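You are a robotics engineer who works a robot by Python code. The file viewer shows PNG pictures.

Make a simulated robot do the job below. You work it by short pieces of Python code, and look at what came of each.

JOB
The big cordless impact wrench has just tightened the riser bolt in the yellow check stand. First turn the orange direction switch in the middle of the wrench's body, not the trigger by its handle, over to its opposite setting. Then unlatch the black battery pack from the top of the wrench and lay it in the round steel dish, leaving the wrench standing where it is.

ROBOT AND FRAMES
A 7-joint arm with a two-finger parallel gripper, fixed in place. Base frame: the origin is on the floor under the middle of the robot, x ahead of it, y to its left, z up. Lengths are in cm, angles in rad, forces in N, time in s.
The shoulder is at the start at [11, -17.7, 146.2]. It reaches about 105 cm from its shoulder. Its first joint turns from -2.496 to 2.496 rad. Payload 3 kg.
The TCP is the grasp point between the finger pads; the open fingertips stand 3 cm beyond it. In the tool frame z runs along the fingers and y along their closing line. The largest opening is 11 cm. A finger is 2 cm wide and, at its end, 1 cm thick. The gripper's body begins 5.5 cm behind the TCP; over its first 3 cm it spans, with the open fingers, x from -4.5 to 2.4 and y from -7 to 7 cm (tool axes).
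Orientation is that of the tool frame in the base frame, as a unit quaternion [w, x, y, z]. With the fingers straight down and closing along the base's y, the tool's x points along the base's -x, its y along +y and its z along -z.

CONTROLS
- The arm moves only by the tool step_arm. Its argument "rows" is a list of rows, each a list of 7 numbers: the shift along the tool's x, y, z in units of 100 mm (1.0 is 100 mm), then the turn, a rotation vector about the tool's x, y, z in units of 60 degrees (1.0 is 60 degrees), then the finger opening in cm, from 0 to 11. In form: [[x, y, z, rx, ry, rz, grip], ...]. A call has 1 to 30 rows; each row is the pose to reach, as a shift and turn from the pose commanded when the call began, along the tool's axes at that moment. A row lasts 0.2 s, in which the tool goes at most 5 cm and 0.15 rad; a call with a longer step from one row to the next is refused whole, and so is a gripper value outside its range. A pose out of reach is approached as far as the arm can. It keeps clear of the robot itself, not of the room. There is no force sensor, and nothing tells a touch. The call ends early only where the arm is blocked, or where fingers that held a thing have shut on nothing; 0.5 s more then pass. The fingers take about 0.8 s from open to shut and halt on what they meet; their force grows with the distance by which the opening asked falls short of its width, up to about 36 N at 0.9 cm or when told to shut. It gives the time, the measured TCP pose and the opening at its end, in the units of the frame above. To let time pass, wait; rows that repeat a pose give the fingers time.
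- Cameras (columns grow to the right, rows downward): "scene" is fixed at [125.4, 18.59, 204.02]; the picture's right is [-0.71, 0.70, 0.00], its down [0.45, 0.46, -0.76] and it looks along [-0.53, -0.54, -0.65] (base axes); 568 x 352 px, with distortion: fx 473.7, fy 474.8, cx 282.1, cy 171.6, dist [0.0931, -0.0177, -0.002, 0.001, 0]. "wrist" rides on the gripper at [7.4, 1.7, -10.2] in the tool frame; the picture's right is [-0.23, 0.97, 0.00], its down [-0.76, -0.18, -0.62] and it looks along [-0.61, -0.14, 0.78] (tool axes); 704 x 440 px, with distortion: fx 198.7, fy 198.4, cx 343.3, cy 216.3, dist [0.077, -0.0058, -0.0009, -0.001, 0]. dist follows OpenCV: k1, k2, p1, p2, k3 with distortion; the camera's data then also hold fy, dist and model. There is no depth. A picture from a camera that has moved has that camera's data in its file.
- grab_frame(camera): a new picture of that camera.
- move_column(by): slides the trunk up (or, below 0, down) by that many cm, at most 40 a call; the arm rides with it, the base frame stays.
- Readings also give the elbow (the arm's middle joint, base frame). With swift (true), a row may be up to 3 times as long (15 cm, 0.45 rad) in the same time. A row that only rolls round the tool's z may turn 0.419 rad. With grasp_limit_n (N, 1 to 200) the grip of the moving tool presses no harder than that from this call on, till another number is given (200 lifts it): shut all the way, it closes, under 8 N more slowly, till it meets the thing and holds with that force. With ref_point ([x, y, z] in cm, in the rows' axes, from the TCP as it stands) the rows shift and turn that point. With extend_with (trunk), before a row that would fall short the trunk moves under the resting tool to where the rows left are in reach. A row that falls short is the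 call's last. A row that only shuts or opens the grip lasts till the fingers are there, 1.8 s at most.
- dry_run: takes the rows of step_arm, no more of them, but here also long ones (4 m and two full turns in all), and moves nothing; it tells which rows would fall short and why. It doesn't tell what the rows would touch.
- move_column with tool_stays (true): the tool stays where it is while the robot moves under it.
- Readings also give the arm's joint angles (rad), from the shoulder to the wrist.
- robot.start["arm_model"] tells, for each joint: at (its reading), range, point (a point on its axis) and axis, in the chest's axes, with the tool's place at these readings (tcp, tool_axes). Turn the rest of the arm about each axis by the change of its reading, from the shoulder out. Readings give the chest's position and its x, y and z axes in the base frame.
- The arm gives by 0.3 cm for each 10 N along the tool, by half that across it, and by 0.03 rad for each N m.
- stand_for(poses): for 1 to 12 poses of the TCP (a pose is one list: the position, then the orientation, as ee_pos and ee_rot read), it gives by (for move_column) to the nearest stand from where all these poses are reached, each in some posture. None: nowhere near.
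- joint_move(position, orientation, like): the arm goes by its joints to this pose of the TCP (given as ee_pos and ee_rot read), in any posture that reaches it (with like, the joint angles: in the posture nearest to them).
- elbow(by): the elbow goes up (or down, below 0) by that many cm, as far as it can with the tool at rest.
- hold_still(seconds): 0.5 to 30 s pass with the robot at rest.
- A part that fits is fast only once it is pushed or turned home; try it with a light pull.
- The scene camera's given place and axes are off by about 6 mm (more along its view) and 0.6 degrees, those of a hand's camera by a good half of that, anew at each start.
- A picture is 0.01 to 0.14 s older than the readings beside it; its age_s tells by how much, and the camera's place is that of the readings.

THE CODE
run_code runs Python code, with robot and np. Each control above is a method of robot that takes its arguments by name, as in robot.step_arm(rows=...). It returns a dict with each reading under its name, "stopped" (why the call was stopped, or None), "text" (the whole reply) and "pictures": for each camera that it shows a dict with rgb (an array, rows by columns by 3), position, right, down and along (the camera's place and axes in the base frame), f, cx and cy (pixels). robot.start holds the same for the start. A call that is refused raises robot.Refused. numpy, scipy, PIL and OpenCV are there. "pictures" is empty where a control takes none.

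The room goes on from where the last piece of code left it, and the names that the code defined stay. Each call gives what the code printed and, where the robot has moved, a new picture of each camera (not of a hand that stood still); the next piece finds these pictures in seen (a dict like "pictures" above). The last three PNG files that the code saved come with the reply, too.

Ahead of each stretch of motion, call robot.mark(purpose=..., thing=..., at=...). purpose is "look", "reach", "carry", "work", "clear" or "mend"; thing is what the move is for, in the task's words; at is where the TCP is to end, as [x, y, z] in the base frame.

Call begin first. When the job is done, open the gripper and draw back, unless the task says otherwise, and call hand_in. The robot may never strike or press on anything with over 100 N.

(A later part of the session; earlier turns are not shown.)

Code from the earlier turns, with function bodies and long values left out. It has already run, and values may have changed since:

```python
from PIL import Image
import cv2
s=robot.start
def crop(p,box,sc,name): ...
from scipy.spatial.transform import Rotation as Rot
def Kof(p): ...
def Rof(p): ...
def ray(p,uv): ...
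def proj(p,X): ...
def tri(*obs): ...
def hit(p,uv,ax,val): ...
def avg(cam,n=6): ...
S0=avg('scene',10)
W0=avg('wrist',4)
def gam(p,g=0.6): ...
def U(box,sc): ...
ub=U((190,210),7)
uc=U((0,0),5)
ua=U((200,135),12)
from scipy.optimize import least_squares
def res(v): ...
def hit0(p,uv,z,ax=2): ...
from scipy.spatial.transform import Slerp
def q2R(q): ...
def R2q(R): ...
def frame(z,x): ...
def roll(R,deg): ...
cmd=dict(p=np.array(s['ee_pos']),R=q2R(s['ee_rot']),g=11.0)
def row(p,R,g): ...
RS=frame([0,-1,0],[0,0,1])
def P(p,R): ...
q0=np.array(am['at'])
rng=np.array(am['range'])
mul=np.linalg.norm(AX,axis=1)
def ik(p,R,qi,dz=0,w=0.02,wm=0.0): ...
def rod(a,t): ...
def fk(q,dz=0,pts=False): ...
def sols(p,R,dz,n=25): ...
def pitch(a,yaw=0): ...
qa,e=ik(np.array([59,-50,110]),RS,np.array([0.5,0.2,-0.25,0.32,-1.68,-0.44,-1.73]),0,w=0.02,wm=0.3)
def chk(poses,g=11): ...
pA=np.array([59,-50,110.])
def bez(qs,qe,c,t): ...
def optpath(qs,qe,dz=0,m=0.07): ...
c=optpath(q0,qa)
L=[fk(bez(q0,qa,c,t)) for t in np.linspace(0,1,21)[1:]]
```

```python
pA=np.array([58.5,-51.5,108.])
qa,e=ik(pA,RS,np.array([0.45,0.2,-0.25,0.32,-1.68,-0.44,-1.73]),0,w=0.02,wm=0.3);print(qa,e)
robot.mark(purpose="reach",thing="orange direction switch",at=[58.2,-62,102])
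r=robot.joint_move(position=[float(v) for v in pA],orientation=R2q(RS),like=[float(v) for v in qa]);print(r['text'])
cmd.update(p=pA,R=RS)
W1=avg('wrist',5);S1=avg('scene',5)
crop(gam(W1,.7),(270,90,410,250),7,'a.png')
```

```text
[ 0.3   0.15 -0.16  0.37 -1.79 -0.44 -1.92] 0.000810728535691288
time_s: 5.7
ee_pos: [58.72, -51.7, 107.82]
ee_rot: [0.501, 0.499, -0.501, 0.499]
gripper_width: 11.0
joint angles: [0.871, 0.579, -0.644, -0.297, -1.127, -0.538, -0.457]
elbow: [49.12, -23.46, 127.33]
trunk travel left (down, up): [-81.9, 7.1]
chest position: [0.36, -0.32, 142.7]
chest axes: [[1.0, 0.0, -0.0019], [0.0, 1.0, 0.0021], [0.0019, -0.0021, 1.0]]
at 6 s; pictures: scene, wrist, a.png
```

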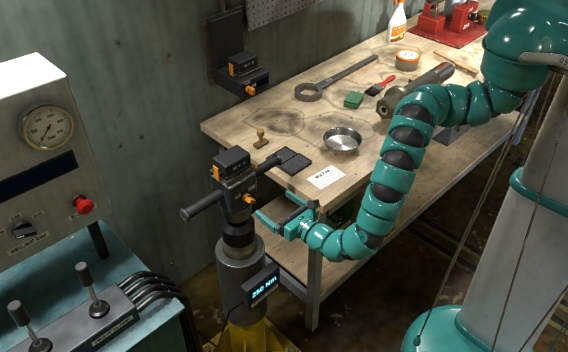

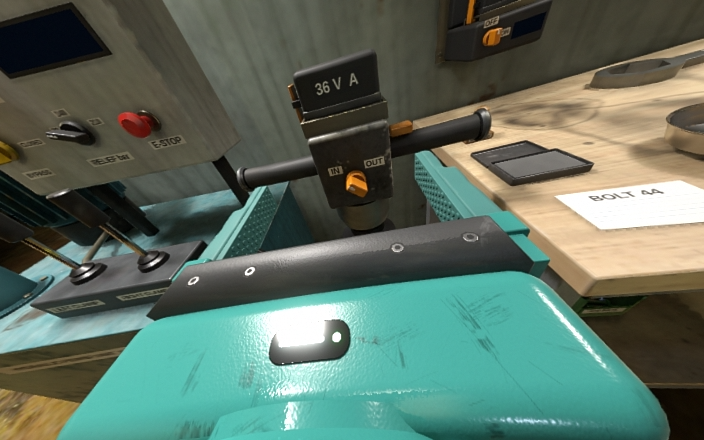

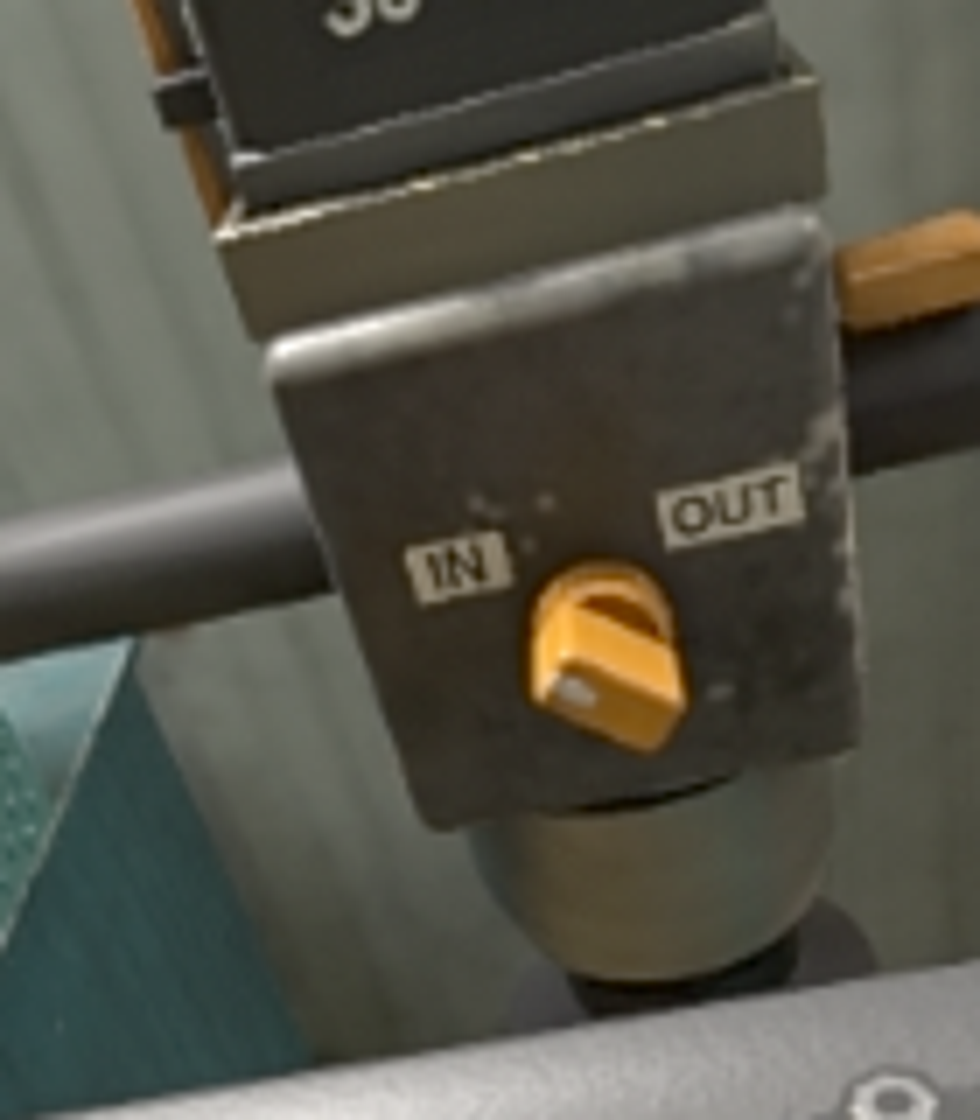

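```python
def ortho(p,y,xr,zr,sc,name,g=.7):
    xs=np.arange(xr[0],xr[1],-1/sc);zs=np.arange(zr[0],zr[1],-1/sc)
    X,Z=np.meshgrid(xs,zs);uv=proj(p,np.c_[X.ravel(),np.full(X.size,y),Z.ravel()]).reshape(*X.shape,2).astype(np.float32)
    im=cv2.remap(gam(p,g),uv[...,0],uv[...,1],cv2.INTER_CUBIC)
    for x in range(int(xr[1])+1,int(xr[0])+1):
        u=int((xr[0]-x)*sc);cv2.line(im,(u,0),(u,12),(0,255,0),1);cv2.putText(im,str(x),(u-10,26),0,.45,(0,255,0),1)
    for z in range(int(zr[1])+1,int(zr[0])+1):
        v=int((zr[0]-z)*sc);cv2.line(im,(0,v),(12,v),(0,255,0),1);cv2.putText(im,str(z),(14,v+5),0,.45,(0,255,0),1)
    Image.fromarray(im).save(name)
uw=U((270,90),7)
print('IN',tri((S0,ua(457,737)),(W1,uw(460,568))))
print('OUT',tri((S0,ua(620,632)),(W1,uw(731,506))))
print('dot',tri((S0,ua(618,797)),(W1,uw(574,690))))
print('collar corner',tri((S0,ua(322,565)),(W1,uw(220,238))))
print('batt low corner',tri((S0,ua(320,517)),(W1,uw(240,160))))
print('body corner',tri((S0,ua(352,630)),(W1,uw(280,357))))
crop(gam(W1,.55),(275,35,405,145),9,'a.png')
ortho(W1,-66.5,(66,50),(112,94),55,'b.png')
print({k:v for k,v in W1.items() if k!='rgb'})
```

```text
IN (array([ 60.79, -66.94, 103.51]), [0.01, 0.01])
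OUT (array([ 55.38, -66.77, 103.69]), [0.1, 0.1])
dot (array([ 58.79, -63.03, 102.64]), [0.08, 0.08])
collar corner (array([ 63.46, -68.41, 109.96]), [0.15, 0.15])
batt low corner (array([ 62.87, -69.07, 110.87]), [0.07, 0.07])
body corner (array([ 63.05, -67.95, 107.89]), [0.09, 0.09])
{'position': array([ 57.03, -41.44, 115.08]), 'right': array([-0.97,  0.  , -0.23]), 'down': array([ 0.18,  0.62, -0.76]), 'along': array([ 0.14, -0.78, -0.6 ]), 'f': 198.7, 'cx': 343.3, 'cy': 216.3, 'fy': 198.4, 'dist': array([ 0.08, -0.01, -0.  , -0.  ,  0.  ]), 'model': 'radial', 'age_s': 0.036}
at 6 s; pictures: a.png, b.png
```

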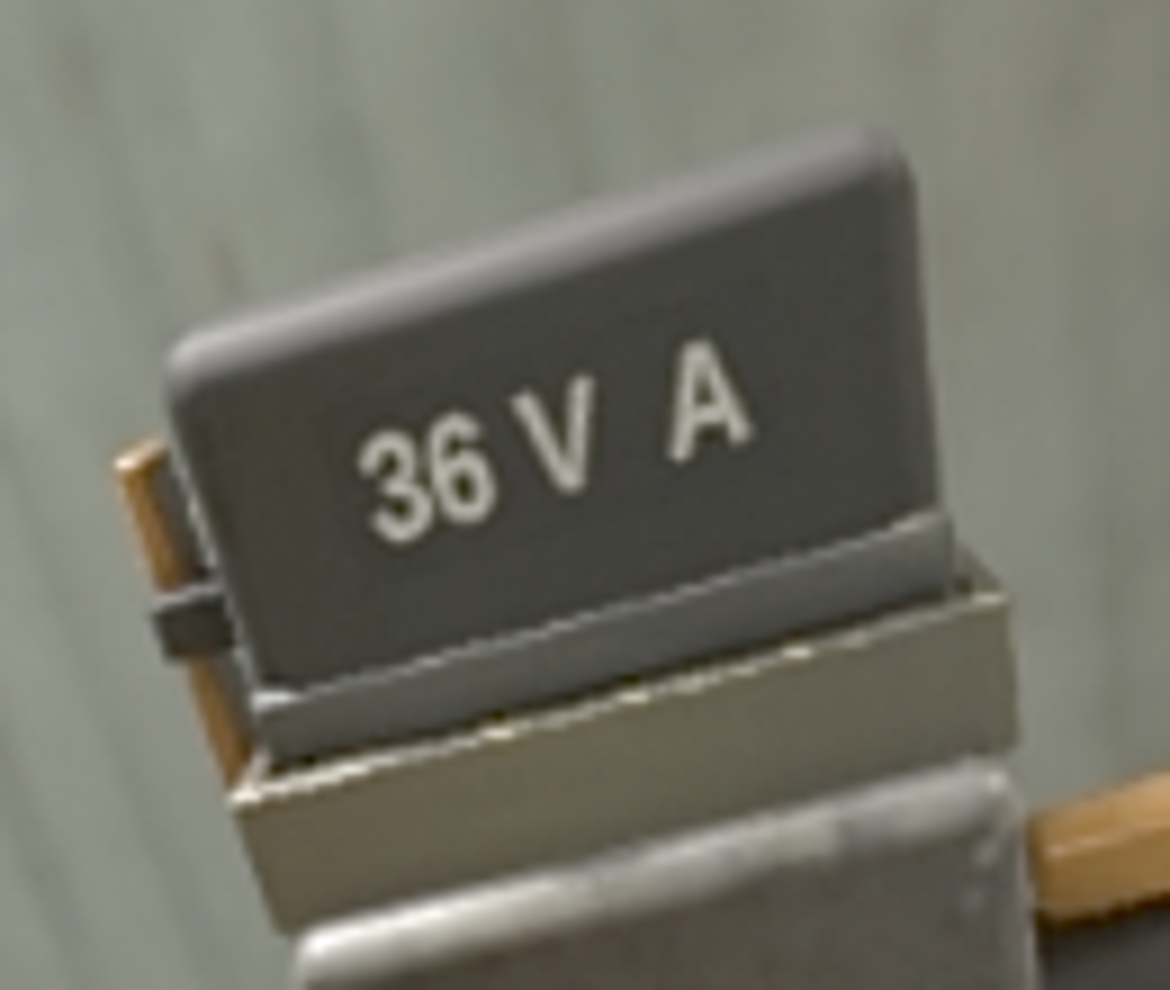

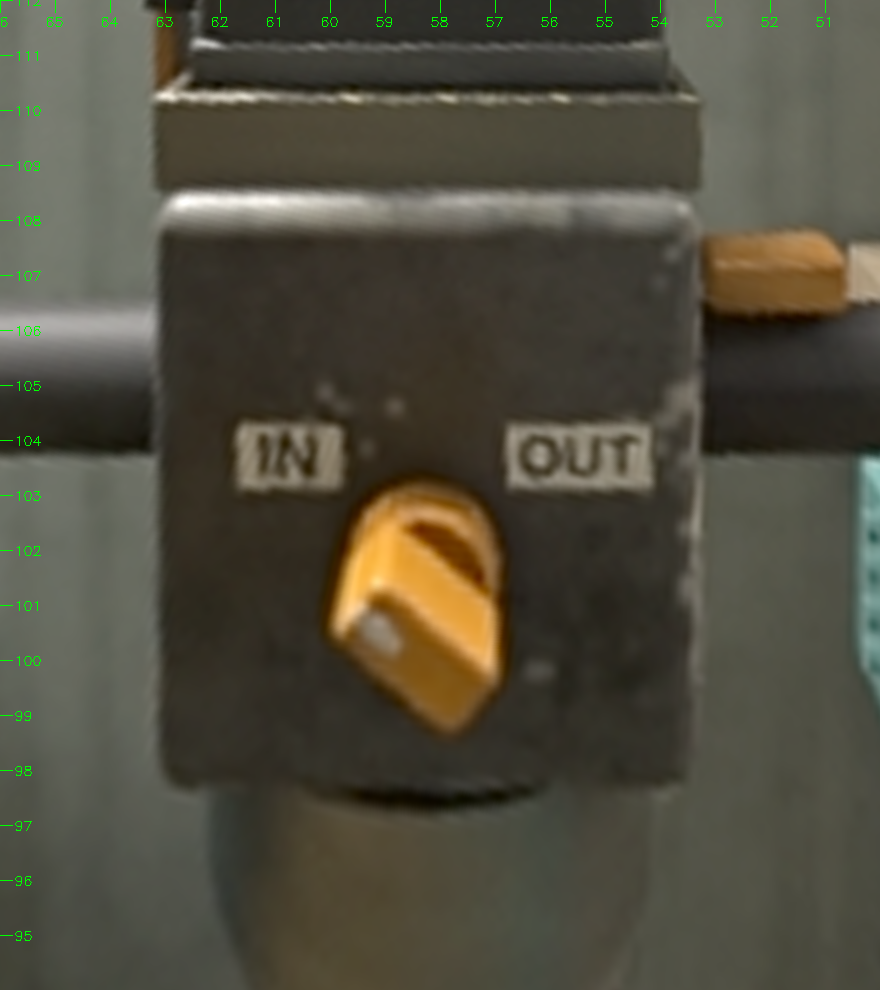

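```python
ortho(W1,-63.1,(61.5,55),(105,99),130,'b.png',1)
ortho(W1,-72,(66,51),(118,107),70,'a.png',.55)
K=np.array([58.26,-62.5,102.0])
seq=[(K+[0,5,0],roll(RS,-45)),(K,roll(RS,-45)),(K,roll(RS,48)),(K+[0,6,0],roll(RS,45))]
print(chk(seq,4))
for a in (0,30,45,60):
    R=pitch(a);z=R.as_matrix()[:,2];B=np.array([58.7,-72,113.5])
    print(a,chk(seq+[(B-z*9,R),(B,R),(B+[0,0,8],R),((30,-74,115),R),((-4,-78,100),R),((-4,-78,90),R)]))
```

```text
every row is in reach
0 would fall short: row 5, 7, 8, 9, 10 (row 5: joint 3, 4 at its end (1 is at the shoulder); short by 0.9 cm and 0.052 rad; another posture of the arm reaches the last pose; with extend_with the robot looks for a place from which the rows are in reach)
30 would fall short: row 5, 6, 7, 8, 9, 10 (row 5: joint 3, 4 at its end (1 is at the shoulder); short by 13.6 cm and 0.733 rad; another posture of the arm reaches the last pose; with extend_with the robot looks for a place from which the rows are in reach)
45 would fall short: row 5, 6, 7, 8, 9, 10 (row 5: joint 3, 4 at its end (1 is at the shoulder); short by 16.6 cm and 0.925 rad; another posture of the arm reaches the last pose; with extend_with the robot looks for a place from which the rows are in reach)
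60 would fall short: row 5, 6, 7, 8, 9, 10 (row 5: joint 3, 4 at its end (1 is at the shoulder); short by 19.0 cm and 1.117 rad; another posture of the arm reaches the last pose; with extend_with the robot looks for a place from which the rows are in reach)
at 6 s; pictures: scene, wrist, b.png, a.png
```

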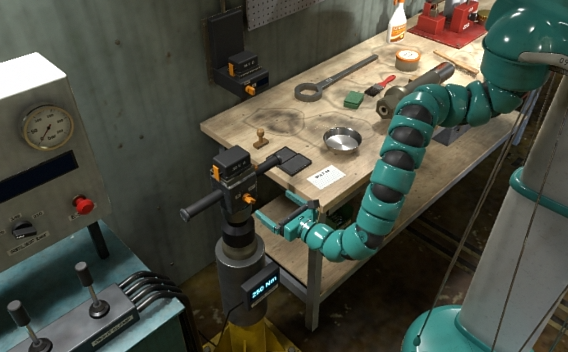

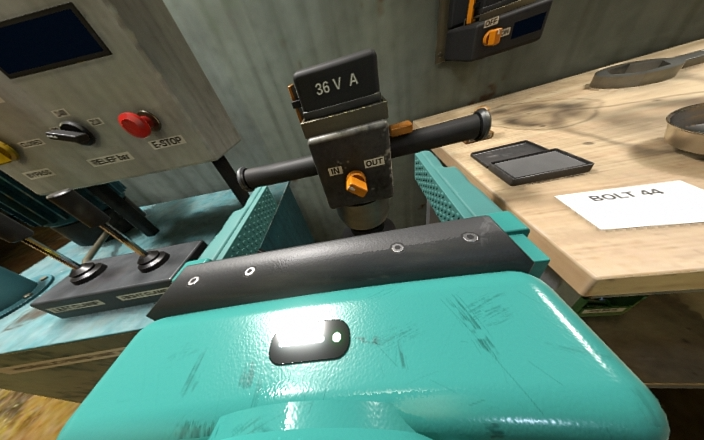

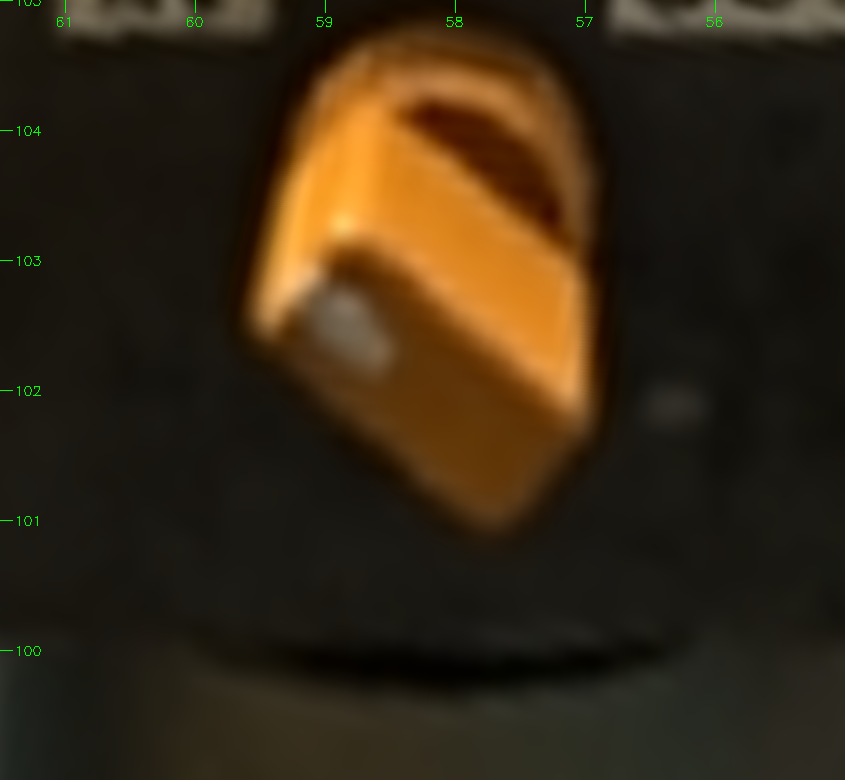

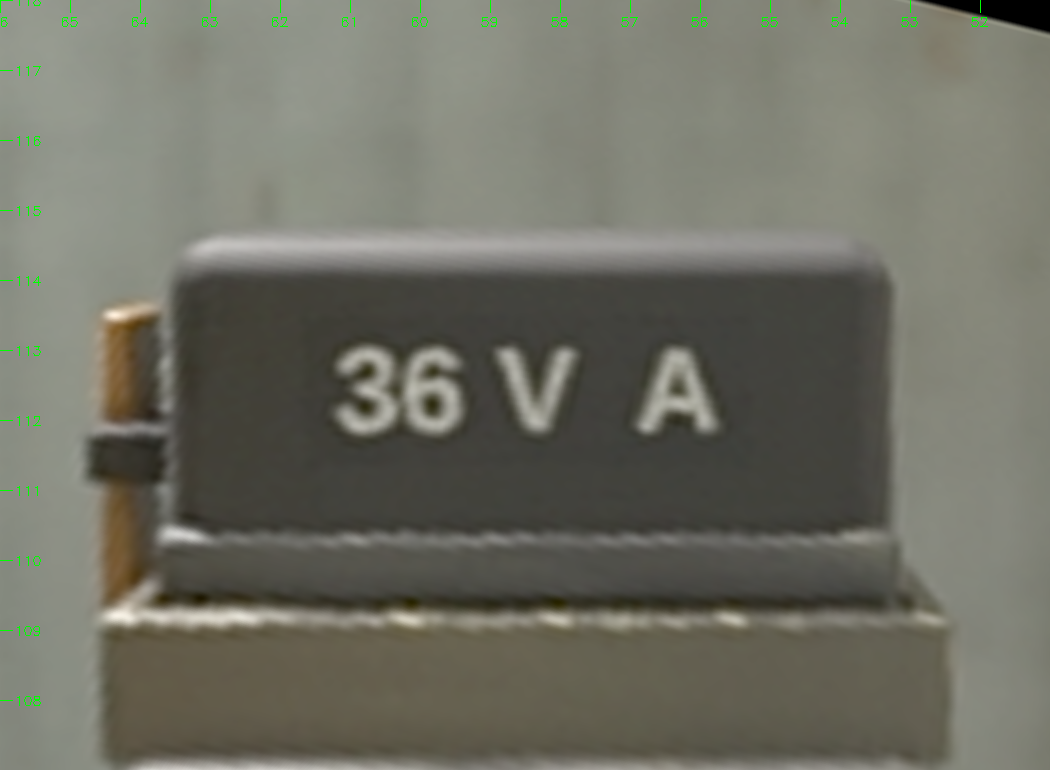

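```python
from scipy.interpolate import CubicSpline
def plan(wps,v=3.5,w=0.12,ease=True,nmin=1):
    # wps: list of (p,R,g); smooth path through them
    Ps=np.array([cmd['p']]+[np.array(x[0],float) for x in wps]);Rs=Rot.concatenate([cmd['R']]+[x[1] for x in wps]);G=[cmd['g']]+[x[2] for x in wps]
    d=[max(np.linalg.norm(Ps[i+1]-Ps[i])/v,(Rs[i].inv()*Rs[i+1]).magnitude()/w,1e-3) for i in range(len(wps))]
    T=np.r_[0,np.cumsum(d)]
    from scipy.interpolate import PchipInterpolator
    sp=PchipInterpolator(T,Ps);sl=Slerp(T,Rs)
    n=max(nmin,int(np.ceil(T[-1]*(1.2 if ease else 1))))
    u=np.linspace(0,1,n+1)[1:]
    if ease:
        a=1/6;u=np.where(u<a,u*u/(2*a),np.where(u>1-a,1-a-(1-u)**2/(2*a),u-a/2))/(1-a)
    ts=np.clip(u*T[-1],0,T[-1])
    return [(sp(t),sl(t),float(np.interp(t,T,G))) for t in ts]
def run(L,**kw):
    r=robot.step_arm(rows=[row(*x) for x in L],**kw);print(r['text'])
    if r['stopped'] is None: cmd.update(p=np.array(L[-1][0],float),R=L[-1][1],g=L[-1][2])
    else: cmd.update(p=np.array(r['ee_pos']),R=q2R(r['ee_rot']),g=L[-1][2])
    print('err',np.array(r['ee_pos'])-L[-1][0],np.degrees((q2R(r['ee_rot'])*L[-1][1].inv()).as_rotvec()))
    return r
robot.mark(purpose="reach",thing="orange direction switch",at=[58.26,-62.5,102])
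r=run(plan([(K+[0,4,0],roll(RS,-50),3.5)]))
W2=avg('wrist',5);S2=avg('scene',5)
crop(gam(W2,.7),(250,110,450,270),6,'a.png')
crop(gam(S2,.7),(200,135,320,255),8,'b.png')
ortho(W2,-63.1,(61.5,55),(105,99),130,'c.png',1)
```

```text
time_s: 8.7
ee_pos: [58.19, -58.52, 102.02]
ee_rot: [0.664, 0.665, -0.243, 0.242]
gripper_width: 3.51
joint angles: [1.007, 0.487, -0.522, -0.251, -1.587, -0.557, -1.382]
elbow: [47.3, -31.5, 120.99]
joints allow a turn about the tool's z of: [5.061, -1.745]
trunk travel left (down, up): [-81.9, 7.1]
chest position: [0.22, -0.24, 142.19]
chest axes: [[1.0, 0.0, -0.0018], [0.0, 1.0, 0.0023], [0.0018, -0.0023, 1.0]]
err [-0.07 -0.02  0.02] [ 0.1  -0.1  -0.05]
at 9 s; pictures: scene, wrist, a.png, b.png, c.png
```

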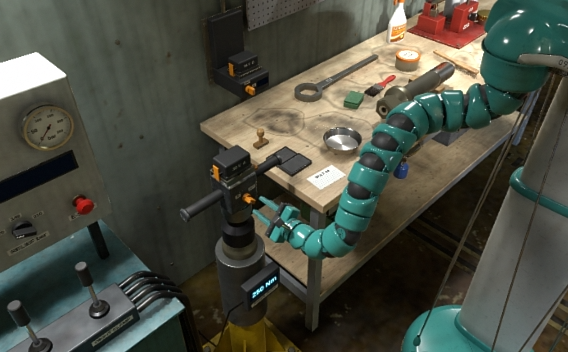

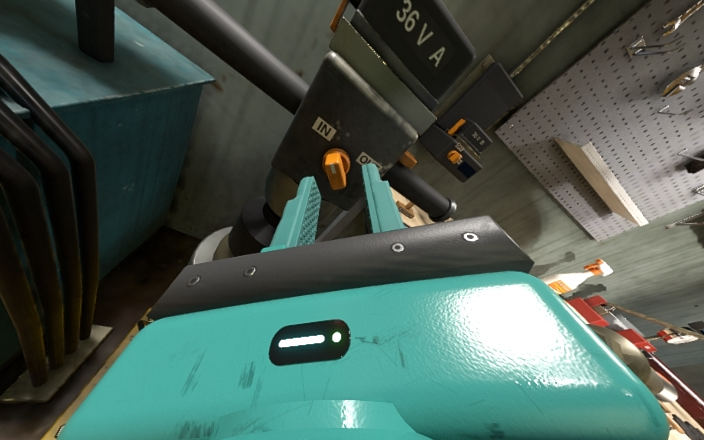

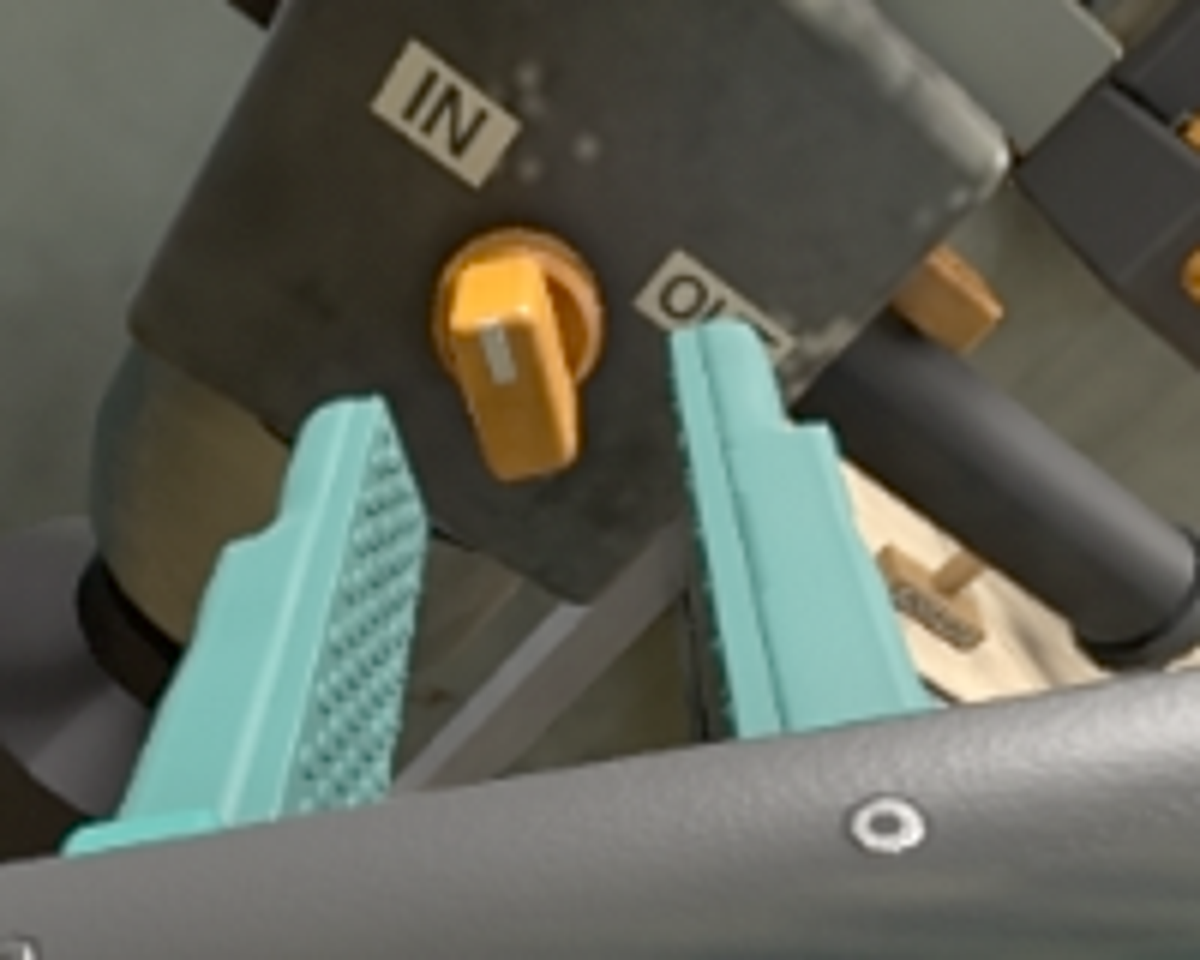

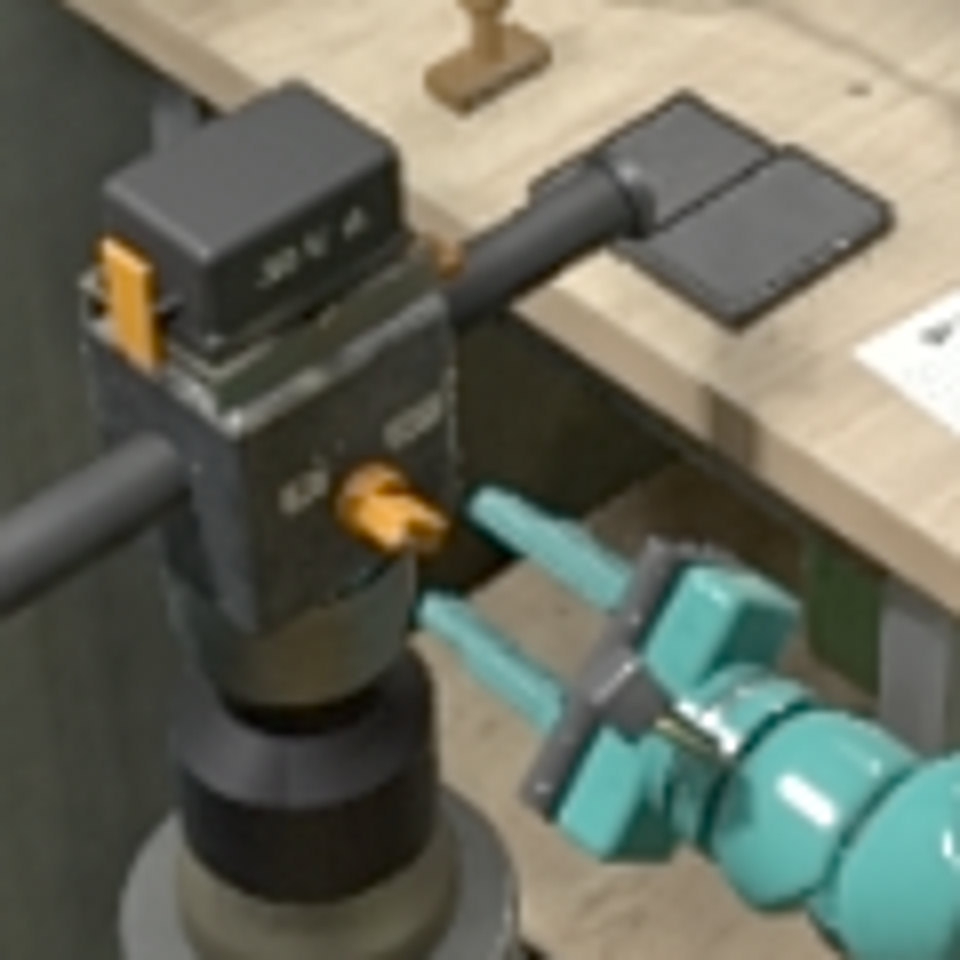

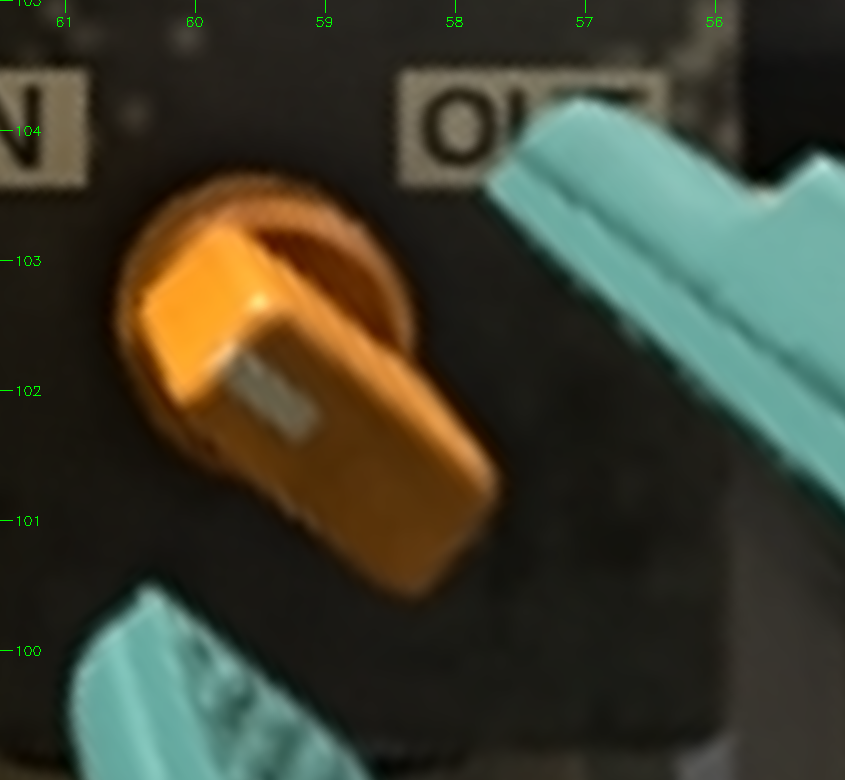

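```python
def tile(items,sc,name,cols=3,half=16,g=.7):
    T=[]
    for p,(u,v) in items:
        u0,v0=int(round(u))-half,int(round(v))-half
        im=np.array(Image.fromarray(gam(p,g)).crop((u0,v0,u0+2*half+1,v0+2*half+1)).resize(((2*half+1)*sc,)*2,Image.BICUBIC))
        for k in range(2*half+1):
            c=int((k+.5)*sc)
            if (u0+k)%5==0: cv2.putText(im,str(u0+k),(c-12,12),0,.4,(255,255,0),1)
            if (v0+k)%5==0: cv2.putText(im,str(v0+k),(0,c+4),0,.4,(255,255,0),1)
            for m in range(2*half+1):
                if (u0+k)%5==0 and (v0+m)%5==0: cv2.circle(im,(c,int((m+.5)*sc)),1,(255,0,0),-1)
        T.append(im)
    while len(T)%cols: T.append(T[0]*0)
    Image.fromarray(np.vstack([np.hstack(T[i:i+cols]) for i in range(0,len(T),cols)])).save(name)
tile([(W0,(267,196)),(W0,(422,163)),(W2,(312,187)),(W2,(367,175))],15,'a.png',2)
crop(gam(W2,.55),(315,0,495,145),7,'b.png')
tile([(W1,(335,171)),(W2,(324,128)),(W1,(357,186)),(W2,(336,173))],14,'c.png',2,half=19)
```

```text
at 9 s; pictures: a.png, b.png, c.png
```

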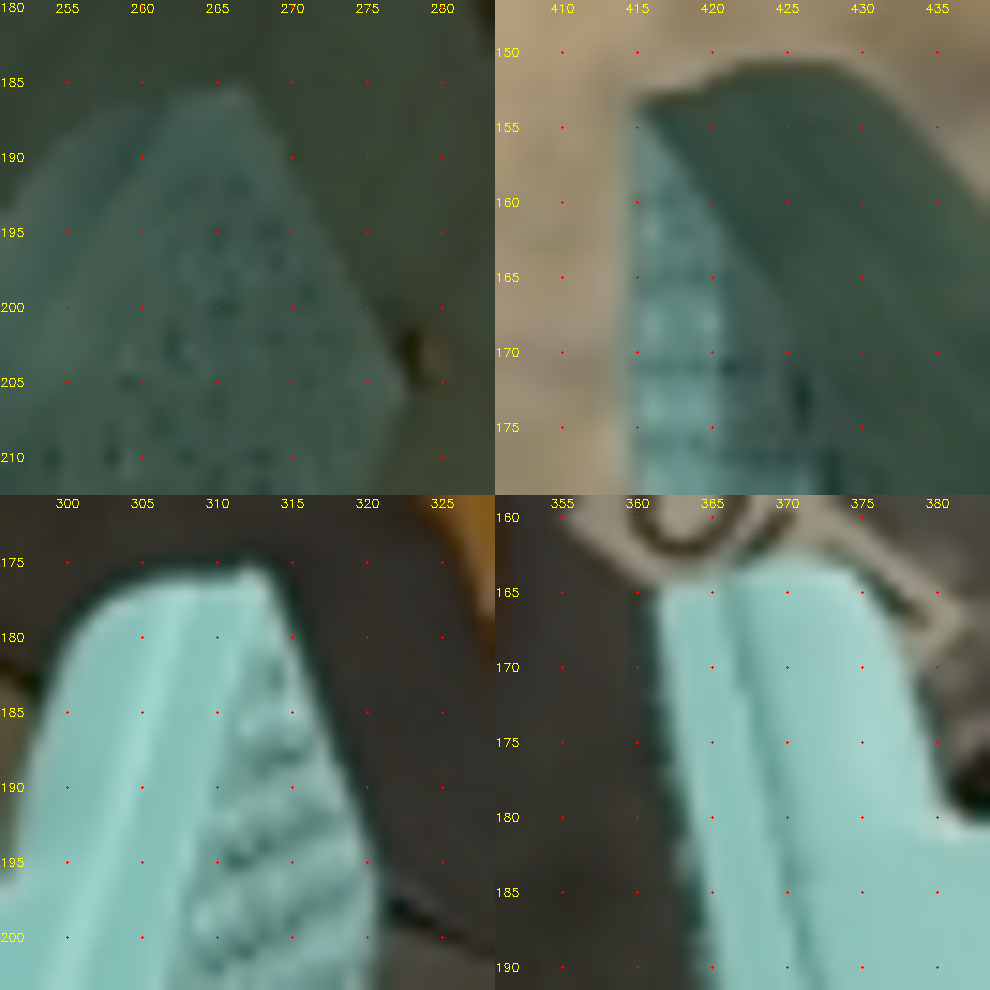

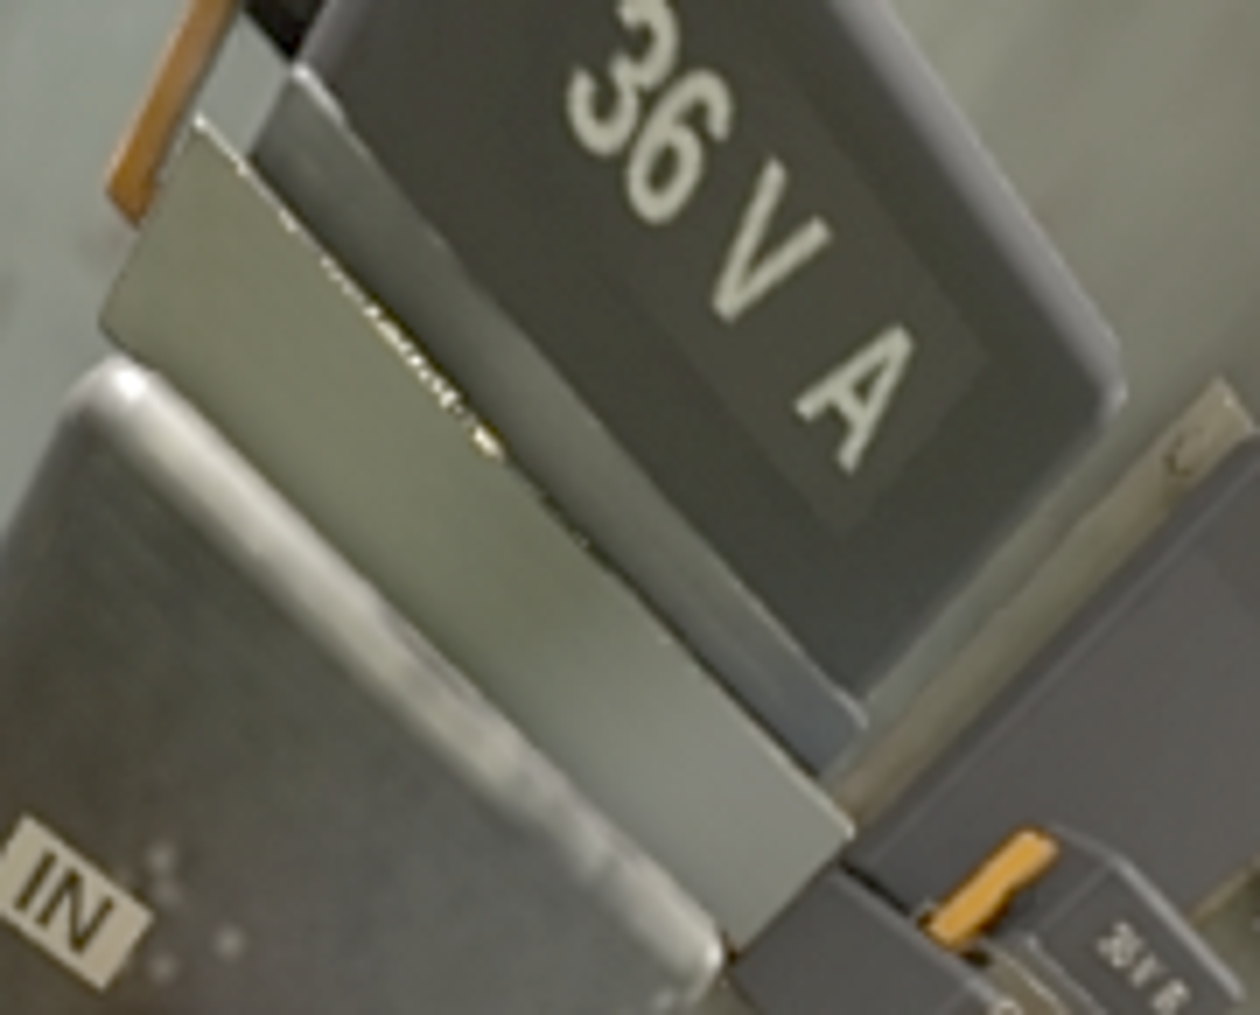

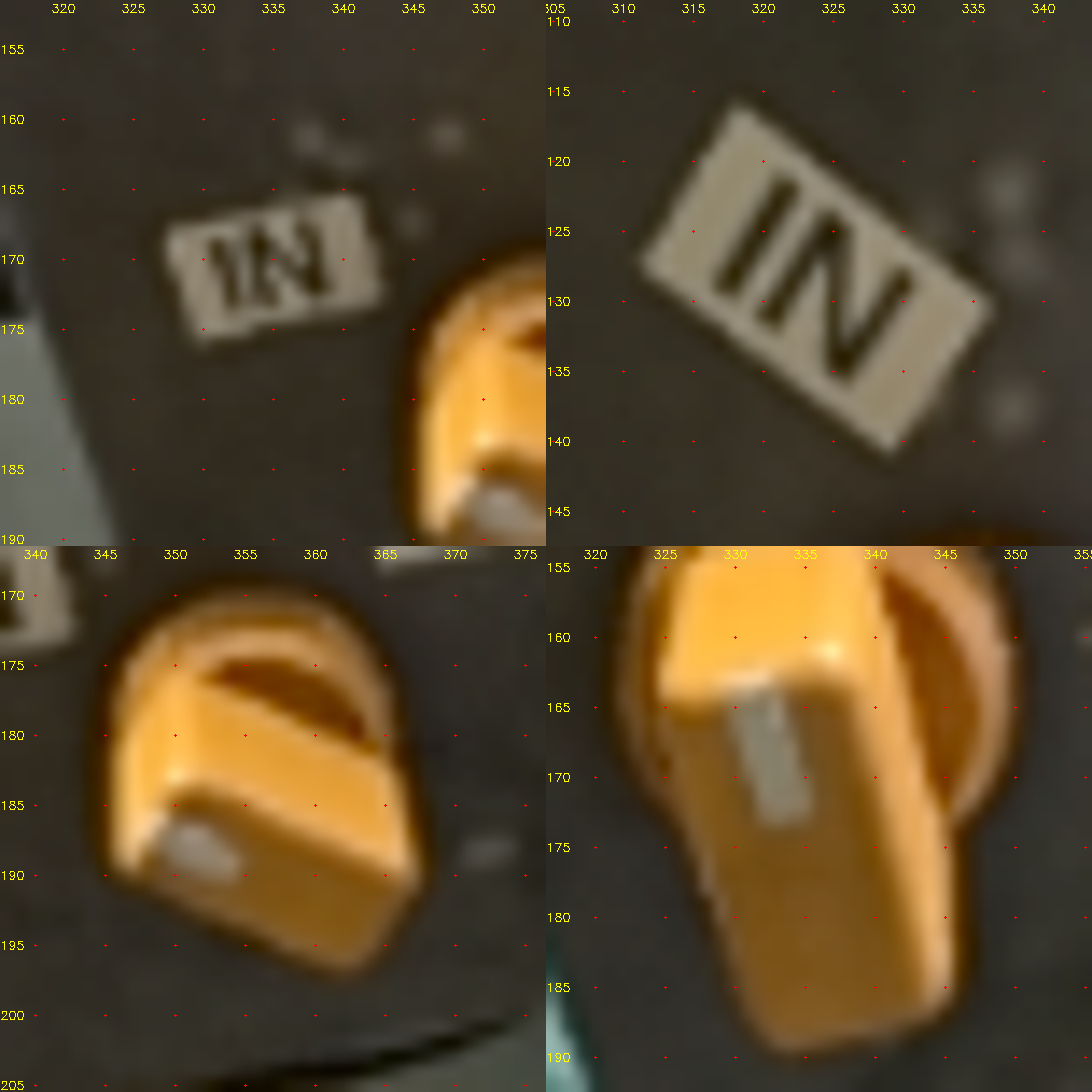

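```python
W0['tcp']=(np.array(s['ee_pos']),q2R(s['ee_rot']));W2['tcp']=(np.array(r['ee_pos']),q2R(r['ee_rot']))
# camera in tool frame
tp,tR=W2['tcp'];WT=dict(W2);WT['position']=tR.inv().apply(W2['position']-tp)
for k in('right','down','along'): WT[k]=tR.inv().apply(W2[k])
print(WT['position'],Rof(WT).T)
u1=U((275,35),9);u2=U((315,0),7);u2a=U((250,110),6);us2=U((200,135),8)
views=dict(S=S0,W0=W0,W1=W1,W2=W2,T=WT)
obs={
'IN':dict(S=ua(457,737),W1=(335.1,170.7),W2=(323.7,128.5)),
'OUT':dict(S=ua(620,632),W1=uw(731,506)),
'OUTtl':dict(W1=uw(655,493),W2=u2a(678,249)),
'OUTbl':dict(W1=uw(665,551),W2=u2a(634,304)),
'sp1':dict(W1=(347.3,161.1),W2=u2a(586,146)),
'sp2':dict(W1=(344.9,167.2),W2=(337.8,137.7)),
'sp3':dict(W1=(337.5,161.4),W2=(337.5,122.0)),
'dot':dict(S=ua(618,797),W1=(351.5,187.8),W2=(332.5,168.5)),
'kc':dict(W1=(356.4,190.0),W2=(335.2,176.6)),
'colTL':dict(S=ua(322,565),W1=u1(230,797),W2=u2(198,117)),
'colTR':dict(W1=u1(1008,597),W2=u2(855,828)),
'colBL':dict(W1=u1(275,935),W2=u2(100,323)),
'colBR':dict(W1=u1(1018,748),W2=u2(735,952)),
'batL':dict(S=ua(320,517),W1=u1(252,702),W2=u2(298,66)),
'batR':dict(W1=u1(950,513),W2=u2(868,722)),
'Vb':dict(W1=u1(574,490),W2=u2(722,316)),
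'At':dict(W1=u1(697,343),W2=u2(908,334)),
'Abr':dict(W1=u1(745,443),W2=u2(846,467)),
'Abl':dict(W1=u1(678,461),W2=u2(802,413)),
'6c':dict(W1=u1(466,487),W2=u2(662,175)),
'chk':dict(S=(250,89.8),W1=(491,37.5),W2=(455.5,157.5)),
}
for i,(a,b) in enumerate([((400,574),(860,595)),((357,533),(797,603)),((628,398),(580,225)),((585,360),(520,243)),((415,706),(972,550)),((432,675),(943,538)),((612,525),(765,265))]): obs['d%d'%i]=dict(S=ub(*a),W0=uc(*b))
sig={'chk':1.5}
fing=[(1,-5.5,(266.8,185.2)),(-1,-5.5,(277.8,206)),(1,5.5,(414.6,153)),(1,-1.755,(313.2,175.2)),(-1,-1.755,(321,197)),(1,1.755,(361.3,164.6))]
sfing=[(W2['tcp'],(0,1.755+.5,3),us2(474,497)),(W2['tcp'],(0,-1.755-.5,3),us2(422,603))]
def adj(p,v):
    q=dict(p);R=Rof(p);q['position']=p['position']+R@v[:3];R=R@Rot.from_rotvec(v[3:6]).as_matrix()
    q['right'],q['down'],q['along']=R.T;return q
def bundle(show=True):
    names=list(obs);wv=[k for k in views if k[0]=='W']
    X0=np.concatenate([tri(*[(views[k],uv) for k,uv in obs[n].items()])[0] for n in names]);nb=15+6*len(wv)
    def cams(v):
        C=dict(S=adj(views['S'],v[6:12]),T=adj(WT,v[:6]))
        for i,k in enumerate(wv): C[k]=adj(adj(views[k],v[:6]),v[15+6*i:21+6*i])
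        return C
    def f(v):
        C=cams(v);X=v[nb:].reshape(-1,3);E=[]
        for k in C:
            I=[i for i,n in enumerate(names) if k in obs[n]]
            if I: E.append(((proj(C[k],X[I])-np.array([obs[names[i]][k] for i in I]))/np.array([sig.get(names[i],.4) for i in I])[:,None]).ravel())
        E.append(((proj(C['T'],[(a*v[12],y+np.sign(y)*v[14],v[13]) for a,y,_ in fing])-np.array([x[2] for x in fing]))/.4).ravel())
        E.append(((proj(C['S'],[t[0]+t[1].apply(x) for t,x,_ in sfing])-np.array([x[2] for x in sfing]))/.8).ravel())
        E+= [v[:3]/.25,v[3:6]/.005,v[6:9]/.5,v[9:12]/.008,[(v[12]-1)/.1,(v[13]-3)/.1,v[14]/.05],v[15:nb]/np.tile([.05]*3+[.002]*3,len(wv))]
        return np.concatenate(E)
    v0=np.r_[np.zeros(12),1,3,0,np.zeros(nb-15),X0];rr=least_squares(f,v0,x_scale='jac');v=rr.x
    sd=np.sqrt(np.diag(np.linalg.inv(rr.jac.T@rr.jac)))
    print('rms',np.sqrt(np.mean(rr.fun**2)),np.abs(rr.fun).max(),'w',v[:3],np.degrees(v[3:6]),'s',v[6:9],np.degrees(v[9:12]),v[12:15]);print(v[15:nb].reshape(-1,6)*[1,1,1,57,57,57])
    X=dict(zip(names,v[nb:].reshape(-1,3)))
    if show:
        for n,e in zip(names,sd[nb:].reshape(-1,3)): print(n,X[n],e)
    return cams(v),X,v
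C,X,vb=bundle()
```

```text
[  7.45   1.57 -10.23] [[-0.23  0.97  0.  ]
 [-0.76 -0.18 -0.62]
 [-0.61 -0.14  0.78]]
rms 0.46291712565920445 1.558425575809346 w [ 0.37  0.39 -0.19] [0.08 0.19 0.07] s [-0.01  0.02  0.13] [-0.1  -0.08  0.24] [0.99 3.   0.05]
[[ 0.   -0.    0.    0.02  0.03 -0.  ]
 [-0.03  0.   -0.01  0.01 -0.03 -0.04]
 [ 0.04  0.04  0.02 -0.07  0.02  0.04]]
IN [ 60.64 -67.59 102.81] [0.06 0.23 0.1 ]
OUT [ 55.01 -67.55 102.84] [0.09 0.29 0.16]
OUTtl [ 56.41 -67.67 103.39] [0.08 0.26 0.11]
OUTbl [ 56.43 -67.52 102.24] [0.08 0.27 0.12]
sp1 [ 58.6  -67.77 103.72] [0.07 0.27 0.1 ]
sp2 [ 59.11 -67.75 102.91] [0.06 0.29 0.12]
sp3 [ 59.94 -67.72 104.01] [0.06 0.28 0.1 ]
dot [ 58.6  -63.97 101.57] [0.06 0.21 0.12]
kc [ 58.   -63.98 101.08] [0.07 0.24 0.13]
colTL [ 63.45 -68.78 109.55] [0.07 0.19 0.07]
colTR [ 52.6  -68.42 109.55] [0.09 0.21 0.07]
colBL [ 63.41 -68.48 107.7 ] [0.07 0.27 0.07]
colBR [ 52.54 -68.65 107.64] [0.09 0.23 0.08]
batL [ 62.86 -69.41 110.49] [0.07 0.19 0.07]
batR [ 53.11 -69.32 110.48] [0.09 0.22 0.07]
Vb [ 57.84 -69.2  111.86] [0.07 0.22 0.07]
At [ 56.01 -69.21 112.96] [0.07 0.21 0.07]
Abr [ 55.62 -69.13 111.86] [0.07 0.21 0.07]
Abl [ 56.46 -69.1  111.86] [0.07 0.21 0.07]
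6c [ 59.22 -69.3  112.2 ] [0.06 0.22 0.07]
chk [  23.33 -103.75  108.78] [0.67 1.05 0.32]
d0 [ 66.01 -60.03  66.17] [0.26 0.49 0.7 ]
d1 [ 65.75 -63.69  65.99] [0.26 0.52 0.7 ]
d2 [ 50.68 -59.75  66.49] [0.39 0.61 0.85]
d3 [ 50.8  -62.8   66.69] [0.39 0.62 0.83]
d4 [ 65.75 -60.07  54.71] [0.29 0.55 0.88]
d5 [ 64.72 -59.84  56.79] [0.29 0.55 0.85]
d6 [ 51.89 -59.77  56.61] [0.41 0.65 1.03]
at 9 s; pictures: none, as the robot has not moved
```

```python
ortho(C['W1'],-64,(61,55),(104,98),100,'a.png',1);ortho(C['W2'],-64,(61,55),(104,98),100,'b.png',1)
Image.fromarray(np.hstack([np.array(Image.open(n)) for n in('a.png','b.png')])).save('a.png')
ortho(C['W1'],-69.4,(66,51),(116,106),70,'b.png',.55)
ortho(C['W2'],-69.4,(66,51),(116,106),70,'c.png',.55)
print(C['W1']['position'],C['W2']['position'])
print('latch top front outer',tri((C['S'],ua(220,402)),(C['W1'],u1(113,463))))
print('latch bottom front outer',tri((C['S'],ua(232,560)),(C['W2'],u2(107,188))))
for q in [(158,275),(313,388),(597,215),(442,120)]: print(hit(C['S'],ua(*q),2,114.4))
```

```text
[ 56.75 -41.04 114.82] [ 62.43 -47.9  108.1 ]
latch top front outer (array([ 64.04, -71.57, 113.42]), [0.16, 0.16])
latch bottom front outer (array([ 64.16, -71.5 , 108.6 ]), [0.06, 0.06])
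[ 62.52 -75.69 114.4 ]
[ 62.56 -69.55 114.4 ]
[ 53.1  -69.77 114.4 ]
[ 53.32 -75.57 114.4 ]
at 9 s; pictures: a.png, b.png, c.png
```

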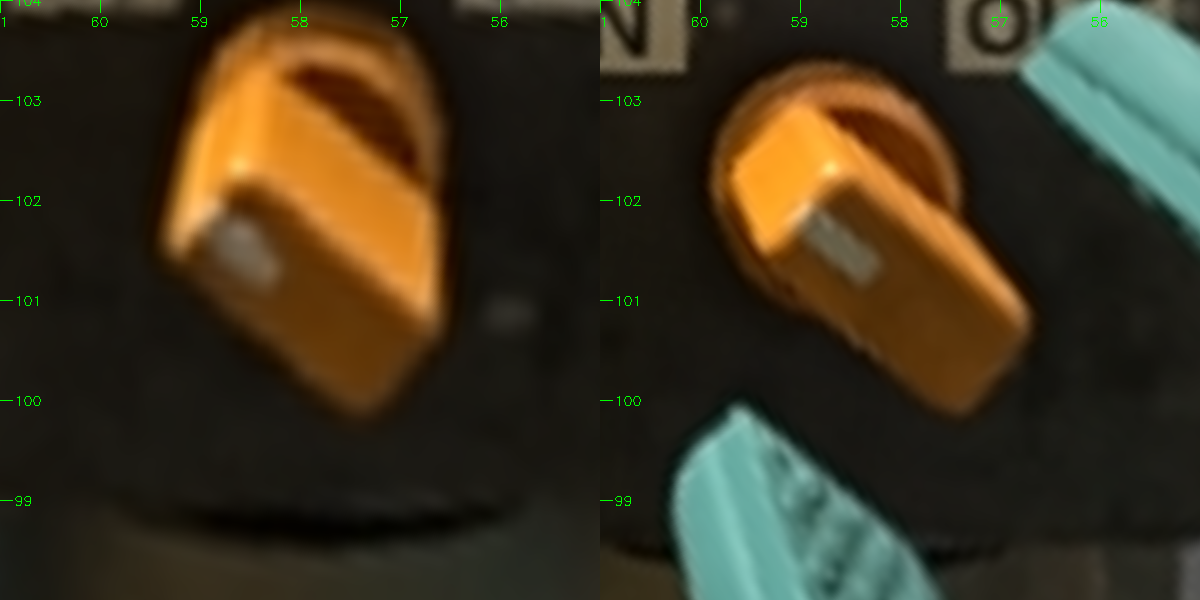

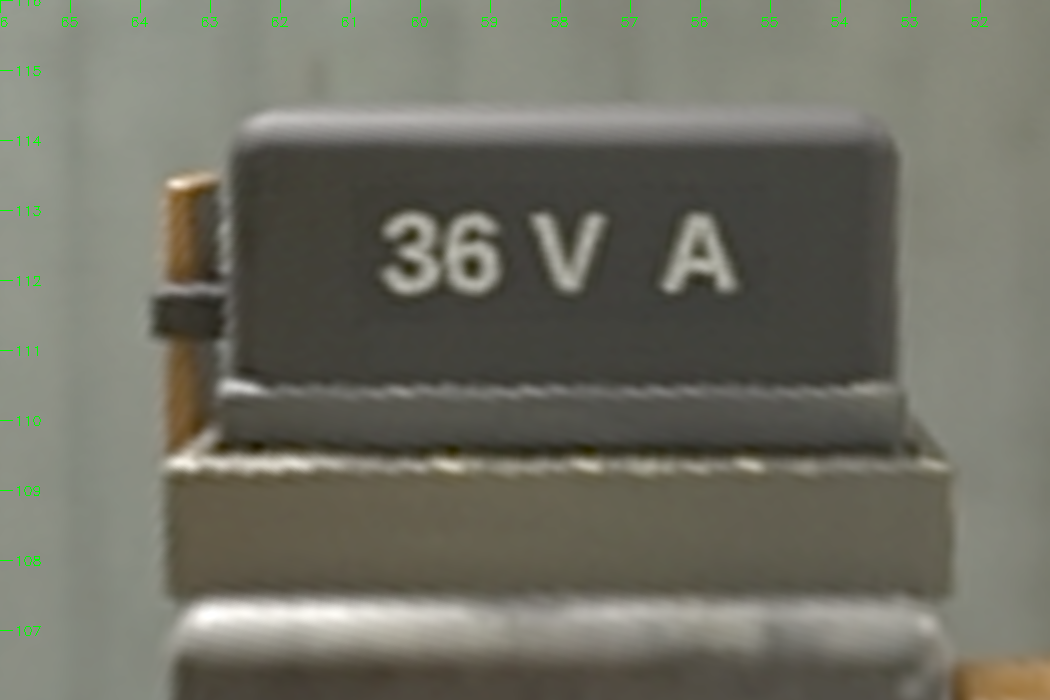

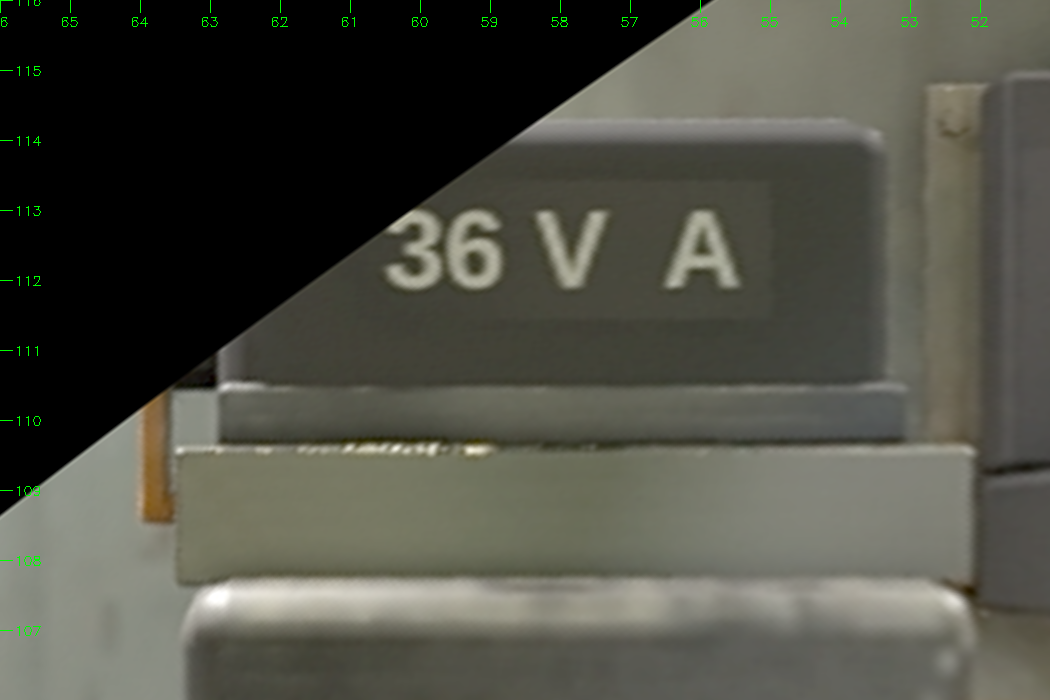

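```python
K=np.array([57.98,-62.7,101.05]);Rk=roll(RS,-50)
robot.mark(purpose="reach",thing="orange direction switch",at=[float(v) for v in K])
L=plan([(K+[0,2,0],Rk,3.5),(K,Rk,3.5)],v=1.2)
r=run(L+[(K,Rk,0.0)],grasp_limit_n=20)
def shot(r,n=5):
    p=avg('wrist',n);p['tcp']=(np.array(r['ee_pos']),q2R(r['ee_rot']));return p
W3=shot(r)
crop(gam(W3,.7),(250,110,450,270),6,'a.png')
```

```text
time_s: 11.7
ee_pos: [58.03, -62.71, 101.08]
ee_rot: [0.664, 0.665, -0.242, 0.242]
gripper_width: 1.39
joint angles: [1.114, 0.454, -0.499, -0.216, -1.775, -0.55, -1.477]
elbow: [45.75, -35.26, 119.15]
joints allow a turn about the tool's z of: [5.236, -1.745]
trunk travel left (down, up): [-81.4, 7.6]
chest position: [0.2, -0.41, 141.96]
chest axes: [[1.0, 0.0, -0.0021], [0.0, 1.0, 0.0028], [0.0021, -0.0028, 1.0]]
err [ 0.05 -0.01  0.03] [ 0.08 -0.02  0.03]
at 12 s; pictures: scene, wrist, a.png
```

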